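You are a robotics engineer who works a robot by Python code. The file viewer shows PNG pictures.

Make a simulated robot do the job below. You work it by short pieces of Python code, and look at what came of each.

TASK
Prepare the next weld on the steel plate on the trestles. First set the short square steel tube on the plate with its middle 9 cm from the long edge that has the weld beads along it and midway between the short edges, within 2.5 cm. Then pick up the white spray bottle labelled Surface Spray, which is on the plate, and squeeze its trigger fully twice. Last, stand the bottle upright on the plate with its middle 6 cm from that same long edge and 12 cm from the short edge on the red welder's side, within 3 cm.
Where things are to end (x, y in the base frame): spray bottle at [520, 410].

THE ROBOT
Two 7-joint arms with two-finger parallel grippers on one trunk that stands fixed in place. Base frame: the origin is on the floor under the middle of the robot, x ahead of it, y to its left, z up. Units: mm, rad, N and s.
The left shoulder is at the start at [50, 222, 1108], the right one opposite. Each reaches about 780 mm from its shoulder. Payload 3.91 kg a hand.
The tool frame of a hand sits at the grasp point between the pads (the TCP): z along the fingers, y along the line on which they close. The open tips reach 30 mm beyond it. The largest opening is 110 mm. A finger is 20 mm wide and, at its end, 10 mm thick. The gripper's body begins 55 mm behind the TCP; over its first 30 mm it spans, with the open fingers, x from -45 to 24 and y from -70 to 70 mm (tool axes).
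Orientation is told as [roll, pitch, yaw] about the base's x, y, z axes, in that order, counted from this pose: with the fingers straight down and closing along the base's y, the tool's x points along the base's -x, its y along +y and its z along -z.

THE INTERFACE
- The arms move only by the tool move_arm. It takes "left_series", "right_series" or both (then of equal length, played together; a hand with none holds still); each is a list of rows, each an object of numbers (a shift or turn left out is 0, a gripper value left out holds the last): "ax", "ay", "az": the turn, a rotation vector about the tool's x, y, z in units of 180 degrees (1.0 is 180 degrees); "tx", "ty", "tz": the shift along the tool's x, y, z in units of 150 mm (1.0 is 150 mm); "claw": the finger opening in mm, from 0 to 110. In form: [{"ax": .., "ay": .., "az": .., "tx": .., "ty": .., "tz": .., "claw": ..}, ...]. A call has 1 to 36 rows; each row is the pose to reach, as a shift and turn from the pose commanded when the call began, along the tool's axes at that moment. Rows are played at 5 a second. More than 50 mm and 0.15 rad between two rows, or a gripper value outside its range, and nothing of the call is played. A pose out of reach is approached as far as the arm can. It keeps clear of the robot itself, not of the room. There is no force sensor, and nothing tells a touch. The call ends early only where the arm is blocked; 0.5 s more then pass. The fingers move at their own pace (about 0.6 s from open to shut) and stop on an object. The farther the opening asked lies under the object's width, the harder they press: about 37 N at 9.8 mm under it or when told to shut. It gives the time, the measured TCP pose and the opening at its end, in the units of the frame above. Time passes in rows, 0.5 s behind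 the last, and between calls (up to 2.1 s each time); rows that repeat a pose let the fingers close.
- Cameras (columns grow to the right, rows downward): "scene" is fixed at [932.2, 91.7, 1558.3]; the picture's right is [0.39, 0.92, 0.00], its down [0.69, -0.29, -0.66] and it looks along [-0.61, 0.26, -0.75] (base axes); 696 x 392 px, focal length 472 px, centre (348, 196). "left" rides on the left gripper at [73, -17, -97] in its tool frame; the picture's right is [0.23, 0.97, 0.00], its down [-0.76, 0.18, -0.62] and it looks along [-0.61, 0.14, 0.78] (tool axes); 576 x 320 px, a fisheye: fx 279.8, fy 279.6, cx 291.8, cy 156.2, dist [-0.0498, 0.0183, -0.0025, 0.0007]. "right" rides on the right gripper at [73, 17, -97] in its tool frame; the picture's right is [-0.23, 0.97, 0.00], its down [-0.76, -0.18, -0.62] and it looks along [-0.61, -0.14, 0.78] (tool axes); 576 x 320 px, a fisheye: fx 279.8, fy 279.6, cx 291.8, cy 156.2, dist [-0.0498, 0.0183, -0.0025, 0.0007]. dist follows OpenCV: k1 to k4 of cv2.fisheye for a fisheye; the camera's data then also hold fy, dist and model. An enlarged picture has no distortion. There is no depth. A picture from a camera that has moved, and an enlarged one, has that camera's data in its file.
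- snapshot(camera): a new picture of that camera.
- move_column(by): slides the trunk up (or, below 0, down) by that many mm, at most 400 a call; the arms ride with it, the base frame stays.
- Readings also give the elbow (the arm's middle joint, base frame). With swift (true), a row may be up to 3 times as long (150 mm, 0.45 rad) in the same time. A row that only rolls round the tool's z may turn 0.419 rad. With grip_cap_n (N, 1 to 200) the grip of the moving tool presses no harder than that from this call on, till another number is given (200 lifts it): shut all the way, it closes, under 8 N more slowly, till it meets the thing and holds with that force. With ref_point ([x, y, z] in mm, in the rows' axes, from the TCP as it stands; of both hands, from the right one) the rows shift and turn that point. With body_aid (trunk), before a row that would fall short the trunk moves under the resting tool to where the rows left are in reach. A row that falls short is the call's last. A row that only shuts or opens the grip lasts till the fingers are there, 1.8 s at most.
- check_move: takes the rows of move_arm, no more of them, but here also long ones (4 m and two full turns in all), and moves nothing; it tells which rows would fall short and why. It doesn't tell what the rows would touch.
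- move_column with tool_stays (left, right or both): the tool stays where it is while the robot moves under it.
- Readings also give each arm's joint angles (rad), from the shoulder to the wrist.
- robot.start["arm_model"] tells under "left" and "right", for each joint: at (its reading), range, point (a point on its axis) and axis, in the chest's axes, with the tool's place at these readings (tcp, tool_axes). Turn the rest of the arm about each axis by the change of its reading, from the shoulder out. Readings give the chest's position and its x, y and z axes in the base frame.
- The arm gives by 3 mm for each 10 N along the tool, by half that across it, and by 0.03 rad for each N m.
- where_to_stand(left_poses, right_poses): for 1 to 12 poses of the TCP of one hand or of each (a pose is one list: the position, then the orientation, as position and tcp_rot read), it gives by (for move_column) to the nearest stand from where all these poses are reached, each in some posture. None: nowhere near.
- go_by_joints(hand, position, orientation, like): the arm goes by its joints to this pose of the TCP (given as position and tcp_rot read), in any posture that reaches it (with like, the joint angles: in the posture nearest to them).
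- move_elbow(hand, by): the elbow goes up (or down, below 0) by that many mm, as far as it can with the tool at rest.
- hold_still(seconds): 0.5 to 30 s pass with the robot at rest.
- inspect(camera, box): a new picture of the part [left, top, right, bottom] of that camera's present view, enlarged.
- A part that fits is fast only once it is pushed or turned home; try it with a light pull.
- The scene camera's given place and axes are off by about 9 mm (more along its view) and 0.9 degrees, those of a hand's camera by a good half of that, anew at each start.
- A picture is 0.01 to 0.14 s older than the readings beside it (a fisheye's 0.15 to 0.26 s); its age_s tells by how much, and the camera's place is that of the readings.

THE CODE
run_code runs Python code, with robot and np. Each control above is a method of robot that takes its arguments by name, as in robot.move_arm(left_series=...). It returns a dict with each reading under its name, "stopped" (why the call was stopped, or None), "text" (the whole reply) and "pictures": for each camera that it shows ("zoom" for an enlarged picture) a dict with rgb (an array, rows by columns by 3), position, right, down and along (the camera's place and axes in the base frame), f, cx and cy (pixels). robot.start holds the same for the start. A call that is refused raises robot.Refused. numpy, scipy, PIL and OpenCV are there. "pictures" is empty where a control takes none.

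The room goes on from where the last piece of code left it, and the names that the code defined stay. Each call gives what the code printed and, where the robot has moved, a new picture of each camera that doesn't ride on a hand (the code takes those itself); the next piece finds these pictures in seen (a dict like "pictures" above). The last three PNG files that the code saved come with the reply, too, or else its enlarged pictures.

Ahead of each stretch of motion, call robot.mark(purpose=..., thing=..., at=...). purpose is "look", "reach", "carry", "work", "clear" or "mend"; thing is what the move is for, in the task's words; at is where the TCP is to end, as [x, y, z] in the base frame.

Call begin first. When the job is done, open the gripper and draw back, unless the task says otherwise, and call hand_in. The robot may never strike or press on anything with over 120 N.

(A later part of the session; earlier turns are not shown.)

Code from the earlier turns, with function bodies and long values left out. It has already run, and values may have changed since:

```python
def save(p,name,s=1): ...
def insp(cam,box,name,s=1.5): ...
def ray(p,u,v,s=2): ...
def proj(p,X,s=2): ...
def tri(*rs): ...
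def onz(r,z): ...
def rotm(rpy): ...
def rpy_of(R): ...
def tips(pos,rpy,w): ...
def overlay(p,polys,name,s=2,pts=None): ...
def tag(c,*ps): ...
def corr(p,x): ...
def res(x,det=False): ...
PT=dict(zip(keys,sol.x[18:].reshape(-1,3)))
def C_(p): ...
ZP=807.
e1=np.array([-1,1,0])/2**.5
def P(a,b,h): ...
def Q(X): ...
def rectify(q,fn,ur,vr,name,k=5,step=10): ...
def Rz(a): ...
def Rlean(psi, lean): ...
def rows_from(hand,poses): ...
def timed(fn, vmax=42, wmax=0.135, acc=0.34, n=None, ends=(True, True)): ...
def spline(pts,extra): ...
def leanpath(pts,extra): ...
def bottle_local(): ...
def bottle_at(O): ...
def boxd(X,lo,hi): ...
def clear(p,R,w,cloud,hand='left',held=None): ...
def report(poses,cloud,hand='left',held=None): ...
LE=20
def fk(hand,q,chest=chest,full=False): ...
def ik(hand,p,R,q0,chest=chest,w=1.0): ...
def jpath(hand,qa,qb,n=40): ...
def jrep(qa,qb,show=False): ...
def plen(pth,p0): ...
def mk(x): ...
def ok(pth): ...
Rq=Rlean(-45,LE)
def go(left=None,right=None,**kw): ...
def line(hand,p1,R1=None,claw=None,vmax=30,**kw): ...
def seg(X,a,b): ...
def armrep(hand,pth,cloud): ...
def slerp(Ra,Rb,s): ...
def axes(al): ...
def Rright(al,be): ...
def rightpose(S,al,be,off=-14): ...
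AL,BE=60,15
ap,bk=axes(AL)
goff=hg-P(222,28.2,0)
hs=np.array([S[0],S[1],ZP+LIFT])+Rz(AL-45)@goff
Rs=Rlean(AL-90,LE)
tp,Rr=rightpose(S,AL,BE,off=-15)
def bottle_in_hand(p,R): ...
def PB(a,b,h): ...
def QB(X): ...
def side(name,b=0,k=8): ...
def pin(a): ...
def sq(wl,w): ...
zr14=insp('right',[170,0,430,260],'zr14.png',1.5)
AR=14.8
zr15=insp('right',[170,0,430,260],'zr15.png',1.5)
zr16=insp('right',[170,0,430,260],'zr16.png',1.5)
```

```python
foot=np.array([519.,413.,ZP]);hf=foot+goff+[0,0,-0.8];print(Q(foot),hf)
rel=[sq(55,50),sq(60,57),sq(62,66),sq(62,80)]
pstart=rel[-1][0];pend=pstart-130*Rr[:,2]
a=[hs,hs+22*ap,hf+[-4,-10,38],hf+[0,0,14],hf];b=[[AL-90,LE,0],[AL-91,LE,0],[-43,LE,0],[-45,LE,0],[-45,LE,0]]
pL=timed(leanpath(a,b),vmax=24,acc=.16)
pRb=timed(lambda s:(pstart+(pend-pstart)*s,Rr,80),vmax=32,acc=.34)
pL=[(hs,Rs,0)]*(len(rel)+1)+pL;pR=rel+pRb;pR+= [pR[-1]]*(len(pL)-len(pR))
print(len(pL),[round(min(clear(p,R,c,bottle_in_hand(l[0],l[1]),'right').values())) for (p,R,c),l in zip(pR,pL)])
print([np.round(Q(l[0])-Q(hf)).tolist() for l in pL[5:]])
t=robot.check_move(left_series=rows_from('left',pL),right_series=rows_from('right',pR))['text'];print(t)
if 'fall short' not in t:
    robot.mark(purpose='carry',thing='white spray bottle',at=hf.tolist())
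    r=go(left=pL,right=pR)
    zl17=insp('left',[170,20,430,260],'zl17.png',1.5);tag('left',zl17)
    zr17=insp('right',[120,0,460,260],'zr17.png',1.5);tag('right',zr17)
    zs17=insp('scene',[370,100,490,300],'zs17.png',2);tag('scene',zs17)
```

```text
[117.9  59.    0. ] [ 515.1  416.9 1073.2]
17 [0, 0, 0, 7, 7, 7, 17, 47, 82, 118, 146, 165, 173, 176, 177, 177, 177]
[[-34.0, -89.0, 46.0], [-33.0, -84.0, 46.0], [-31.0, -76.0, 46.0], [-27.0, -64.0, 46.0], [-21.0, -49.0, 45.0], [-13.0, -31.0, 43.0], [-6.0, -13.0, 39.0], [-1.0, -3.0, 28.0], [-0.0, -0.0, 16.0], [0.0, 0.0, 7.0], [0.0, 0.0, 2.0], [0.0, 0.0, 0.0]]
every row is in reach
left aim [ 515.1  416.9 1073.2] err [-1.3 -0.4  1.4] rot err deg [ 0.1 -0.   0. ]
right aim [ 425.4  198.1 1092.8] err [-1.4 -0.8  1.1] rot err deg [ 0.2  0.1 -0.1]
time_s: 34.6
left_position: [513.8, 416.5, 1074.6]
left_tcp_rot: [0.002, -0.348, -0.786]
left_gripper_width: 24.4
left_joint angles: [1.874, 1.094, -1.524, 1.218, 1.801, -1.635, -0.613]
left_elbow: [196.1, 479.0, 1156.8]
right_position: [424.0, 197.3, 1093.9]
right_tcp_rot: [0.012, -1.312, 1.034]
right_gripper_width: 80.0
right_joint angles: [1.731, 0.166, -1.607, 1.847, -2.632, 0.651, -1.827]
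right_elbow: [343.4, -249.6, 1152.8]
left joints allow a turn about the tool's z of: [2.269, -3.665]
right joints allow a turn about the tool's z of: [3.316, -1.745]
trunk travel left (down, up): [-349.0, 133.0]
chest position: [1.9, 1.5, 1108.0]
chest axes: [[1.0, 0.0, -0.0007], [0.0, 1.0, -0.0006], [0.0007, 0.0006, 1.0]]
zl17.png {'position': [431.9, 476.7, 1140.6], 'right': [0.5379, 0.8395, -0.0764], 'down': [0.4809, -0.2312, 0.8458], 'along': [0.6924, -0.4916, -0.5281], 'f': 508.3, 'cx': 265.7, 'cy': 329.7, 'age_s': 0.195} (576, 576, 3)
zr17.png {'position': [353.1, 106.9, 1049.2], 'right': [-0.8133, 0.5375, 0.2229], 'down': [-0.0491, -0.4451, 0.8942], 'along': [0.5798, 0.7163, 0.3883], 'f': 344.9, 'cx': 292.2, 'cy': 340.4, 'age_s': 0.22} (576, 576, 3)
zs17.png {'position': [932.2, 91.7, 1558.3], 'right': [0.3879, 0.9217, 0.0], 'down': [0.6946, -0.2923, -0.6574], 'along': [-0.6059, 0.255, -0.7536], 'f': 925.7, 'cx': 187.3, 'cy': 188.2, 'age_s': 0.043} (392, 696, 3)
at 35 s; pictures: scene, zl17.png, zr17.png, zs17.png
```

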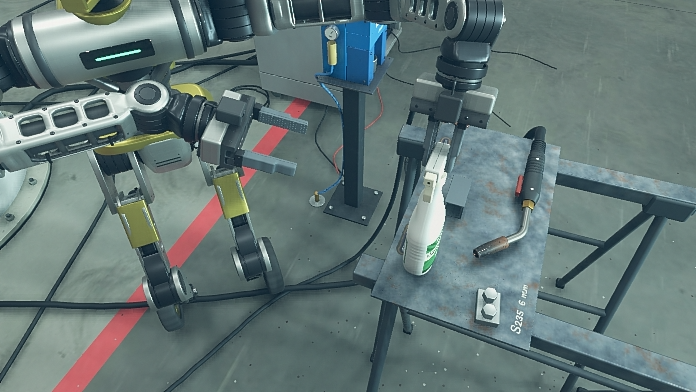

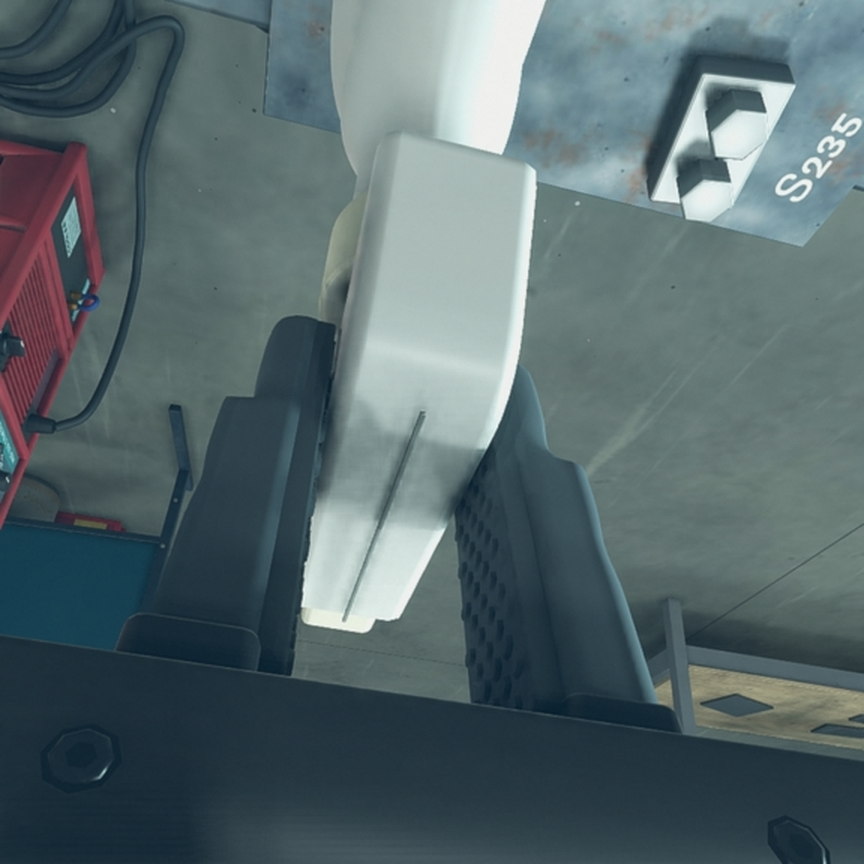

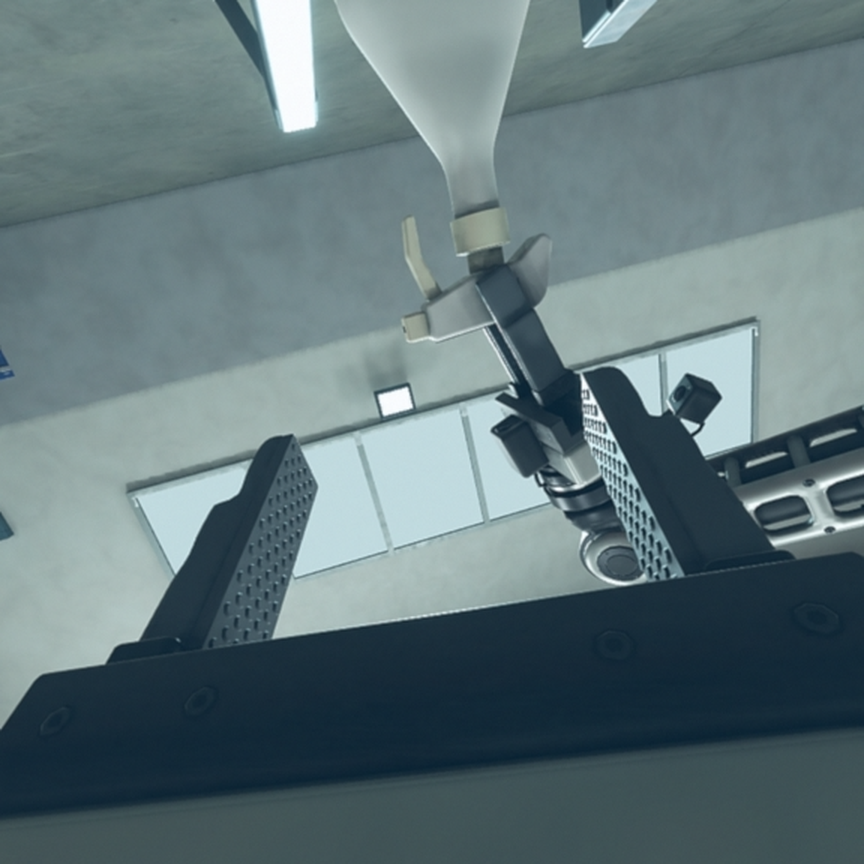

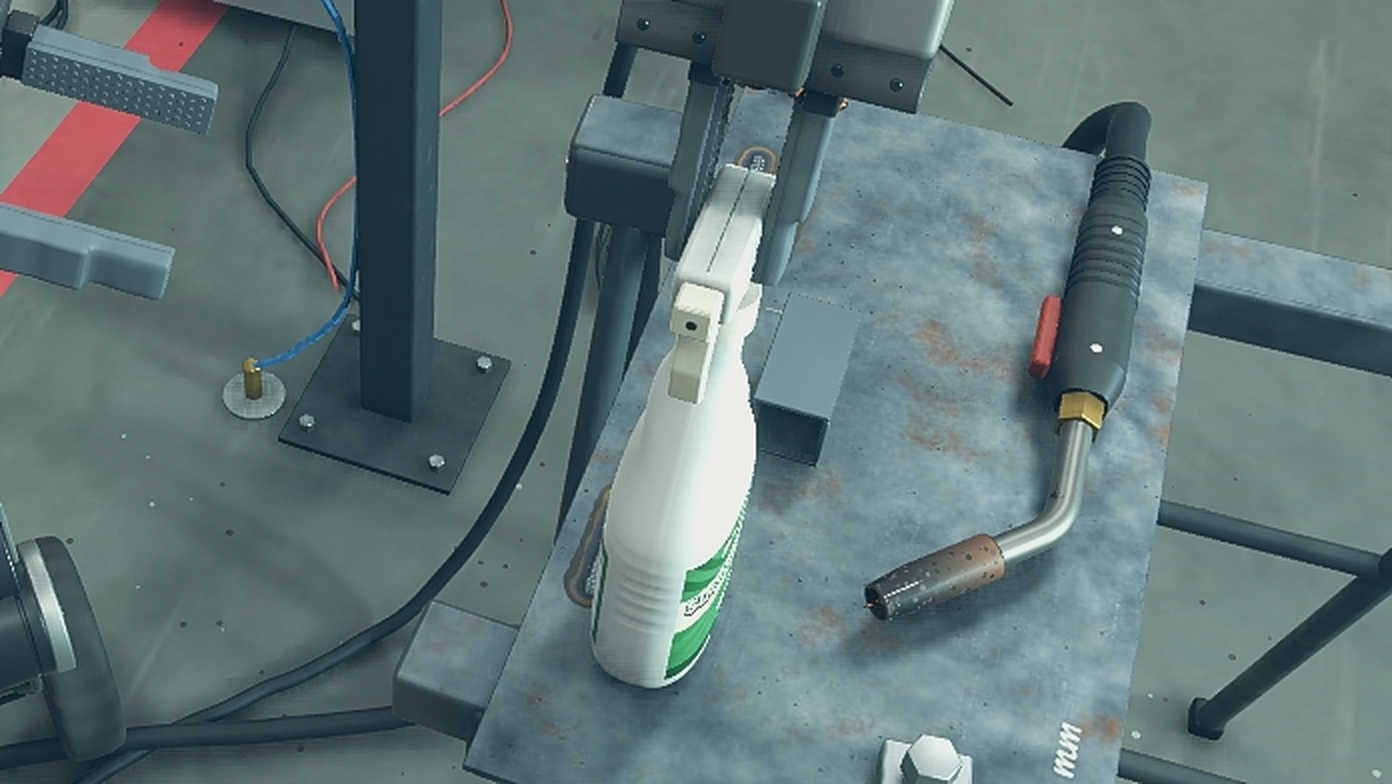

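```python
pend=hf+np.array([-105,30,85.])
a=[hf,hf-38*Rq[:,2],hf+[-45,28,70],pend]
pth=[(hf,Rq,40),(hf,Rq,70)]+timed(leanpath(a,[[-45,LE,70]]*4),vmax=35,acc=.3)
BWf=bottle_at(foot)
print([round(min(clear(p,R,c,BWf).values())) for p,R,c in pth])
t=robot.check_move(left_series=rows_from('left',pth))['text'];print(t)
if 'fall short' not in t:
    robot.mark(purpose='clear',thing='white spray bottle',at=pend.tolist())
    r=go(left=pth)
    zs18=insp('scene',[350,100,580,360],'zs18.png',2);tag('scene',zs18)
    zl18=insp('left',[150,0,430,220],'zl18.png',2);tag('left',zl18)
```

```text
[9, 21, 23, 23, 25, 34, 50, 63, 70, 72]
every row is in reach
left aim [ 410.1  446.9 1158.2] err [-0.7 -1.   1. ] rot err deg [-0.  -0.2 -0.1]
time_s: 38.2
left_position: [409.4, 445.9, 1159.2]
left_tcp_rot: [0.002, -0.352, -0.788]
left_gripper_width: 70.2
left_joint angles: [2.108, 1.293, -1.445, 1.403, 1.843, -1.936, -0.539]
left_elbow: [132.5, 501.9, 1161.2]
right_position: [425.3, 195.0, 1093.4]
right_tcp_rot: [0.012, -1.312, 1.035]
right_gripper_width: 80.0
right_joint angles: [1.733, 0.166, -1.607, 1.847, -2.628, 0.651, -1.827]
right_elbow: [343.4, -249.6, 1152.8]
left joints allow a turn about the tool's z of: [2.443, -3.491]
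trunk travel left (down, up): [-349.0, 133.0]
chest position: [-0.5, -0.4, 1107.4]
chest axes: [[1.0, 0.0, 0.0], [0.0, 1.0, 0.0], [0.0, 0.0, 1.0]]
zs18.png {'position': [932.2, 91.7, 1558.3], 'right': [0.3879, 0.9217, 0.0], 'down': [0.6946, -0.2923, -0.6574], 'along': [-0.6059, 0.255, -0.7536], 'f': 712.1, 'cx': 171.6, 'cy': 144.7, 'age_s': 0.026} (392, 696, 3)
zl18.png {'position': [325.4, 506.6, 1225.8], 'right': [0.5383, 0.8394, -0.075], 'down': [0.4774, -0.2304, 0.848], 'along': [0.6945, -0.4922, -0.5247], 'f': 447.0, 'cx': 292.6, 'cy': 391.2, 'age_s': 0.212} (576, 576, 3)
at 38 s; pictures: scene, zs18.png, zl18.png
```

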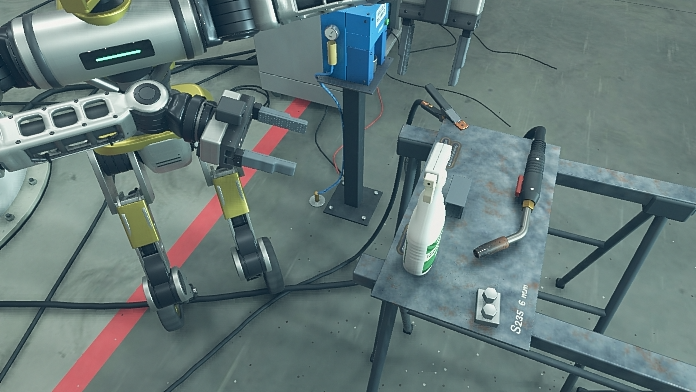

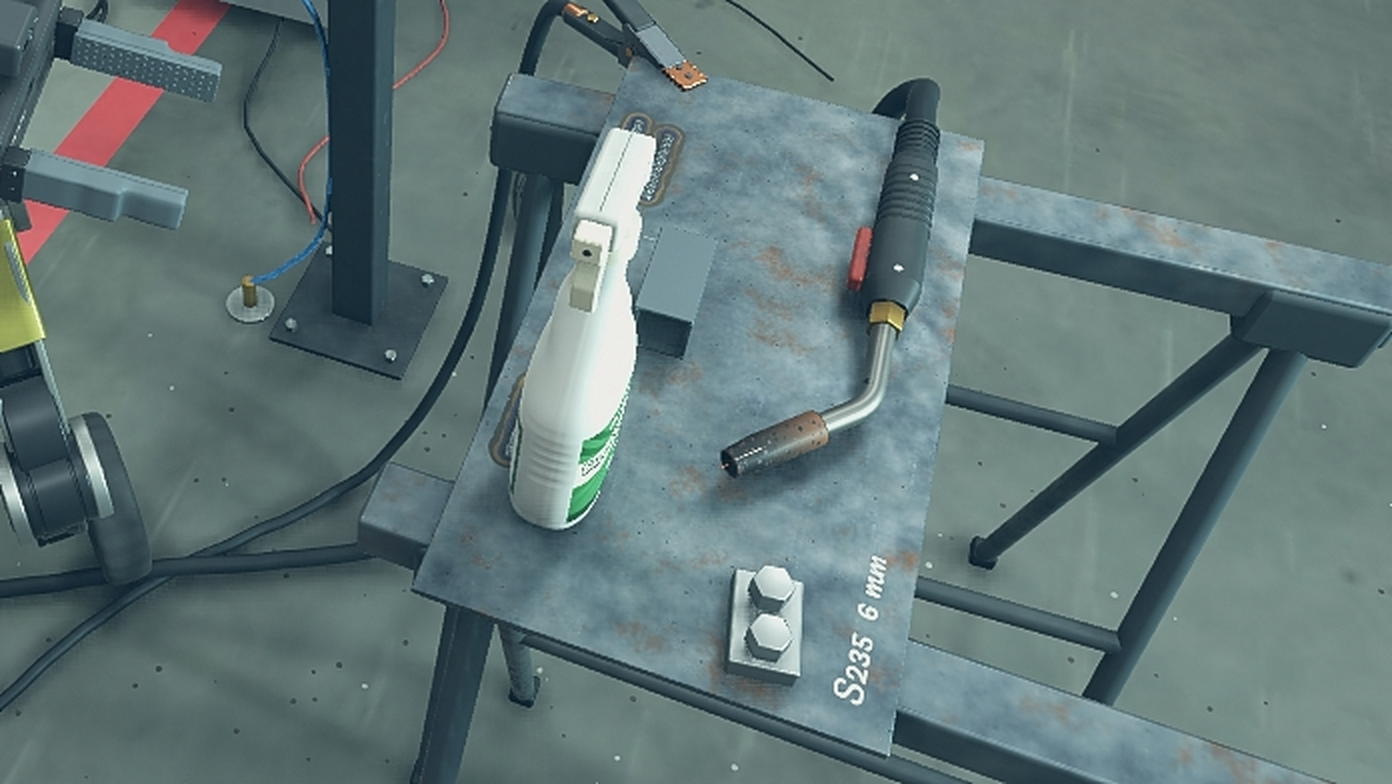

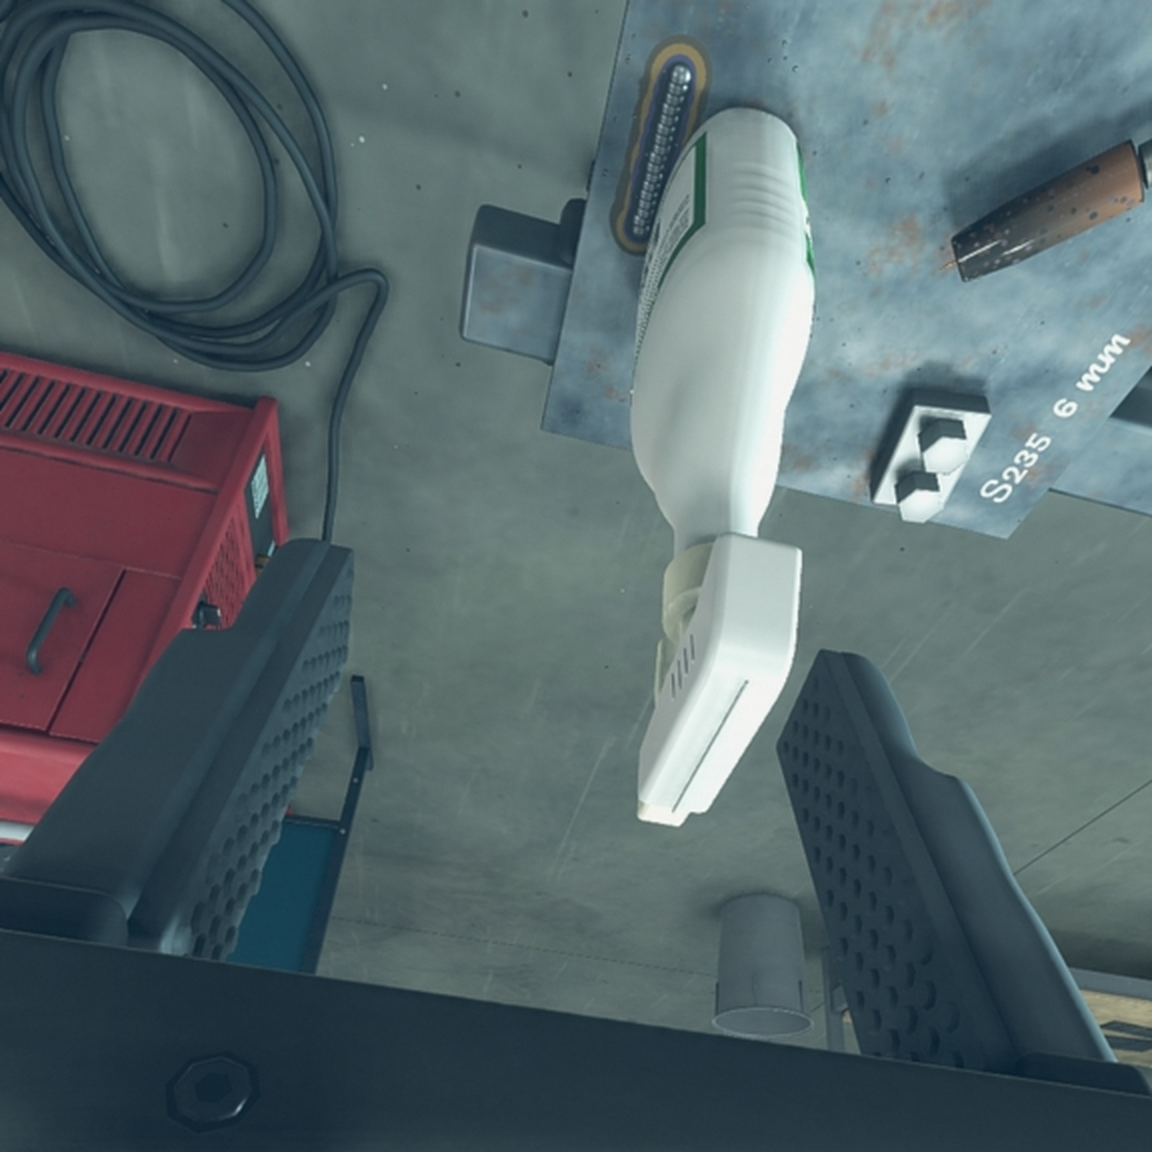

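```python
s1_=tri(ray(C_(zl18),673,812),ray(C_(zs18),599,210));s2_=tri(ray(C_(zl18),747,681),ray(C_(zs18),637,130))
print(Q(s1_[0]),s1_[1],Q(s2_[0]),s2_[1])
nz=onz(ray(C_(zs18),586,253),PT['noz'][2]);mid=nz+(222-164.2)*e1;print('bottle middle',Q(mid)[:2],mid[:2])
print('tube corners',[Q(onz(ray(C_(zs18),u,v),ZP+39))[:2] for u,v in[(662,226),(716,239),(693,323),(639,306)]])
print('torch screws',Q(onz(ray(C_(zs18),914,177),PT['s1'][2])),Q(PT['s1']),Q(onz(ray(C_(zs18),898,267),PT['s2'][2])),Q(PT['s2']))
zf=insp('scene',[400,195,460,280],'zf.png',2)
```

```text
[ 76.   58.2 269.5] [0.5, 0.5] [141.1  59.5 265.4] [0.6, 0.6]
bottle middle [116.9  57.7] [518.8 411.3]
tube corners [array([305.5,  70.7]), array([307., 108.]), array([227.4, 110.1]), array([228.6,  73.9])]
torch screws [421.2 226.2  36.9] [421.1 226.4  36.9] [327.9 227.3  37.8] [327.  227.   37.8]
zf.png {'position': [932.2, 91.7, 1558.3], 'right': [0.3879, 0.9217, 0.0], 'down': [0.6946, -0.2923, -0.6574], 'along': [-0.6059, 0.255, -0.7536], 'f': 2178.2, 'cx': -30.2, 'cy': 4.6, 'age_s': 0.026} (392, 696, 3)
at 38 s; pictures: zf.png
```

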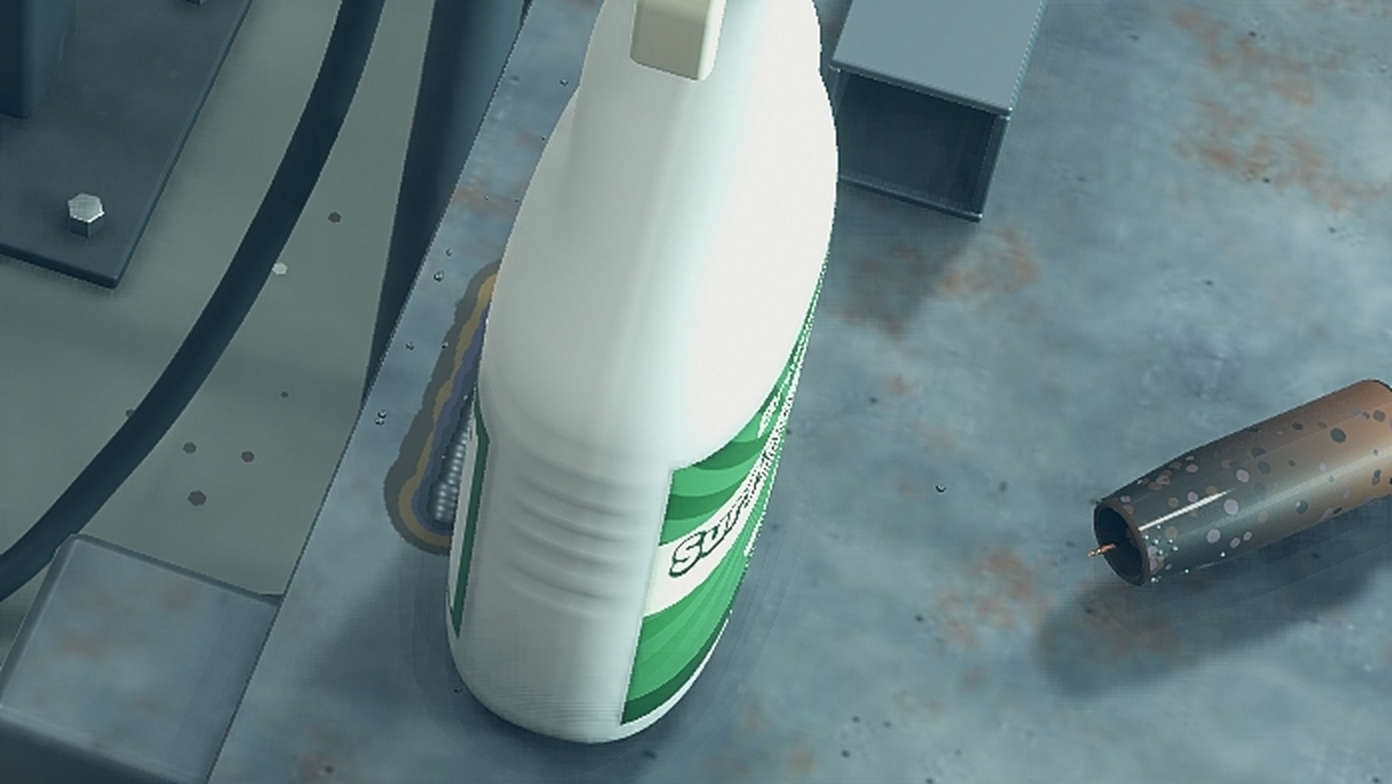

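Request:
hand_in()

```text
Handed in.
```

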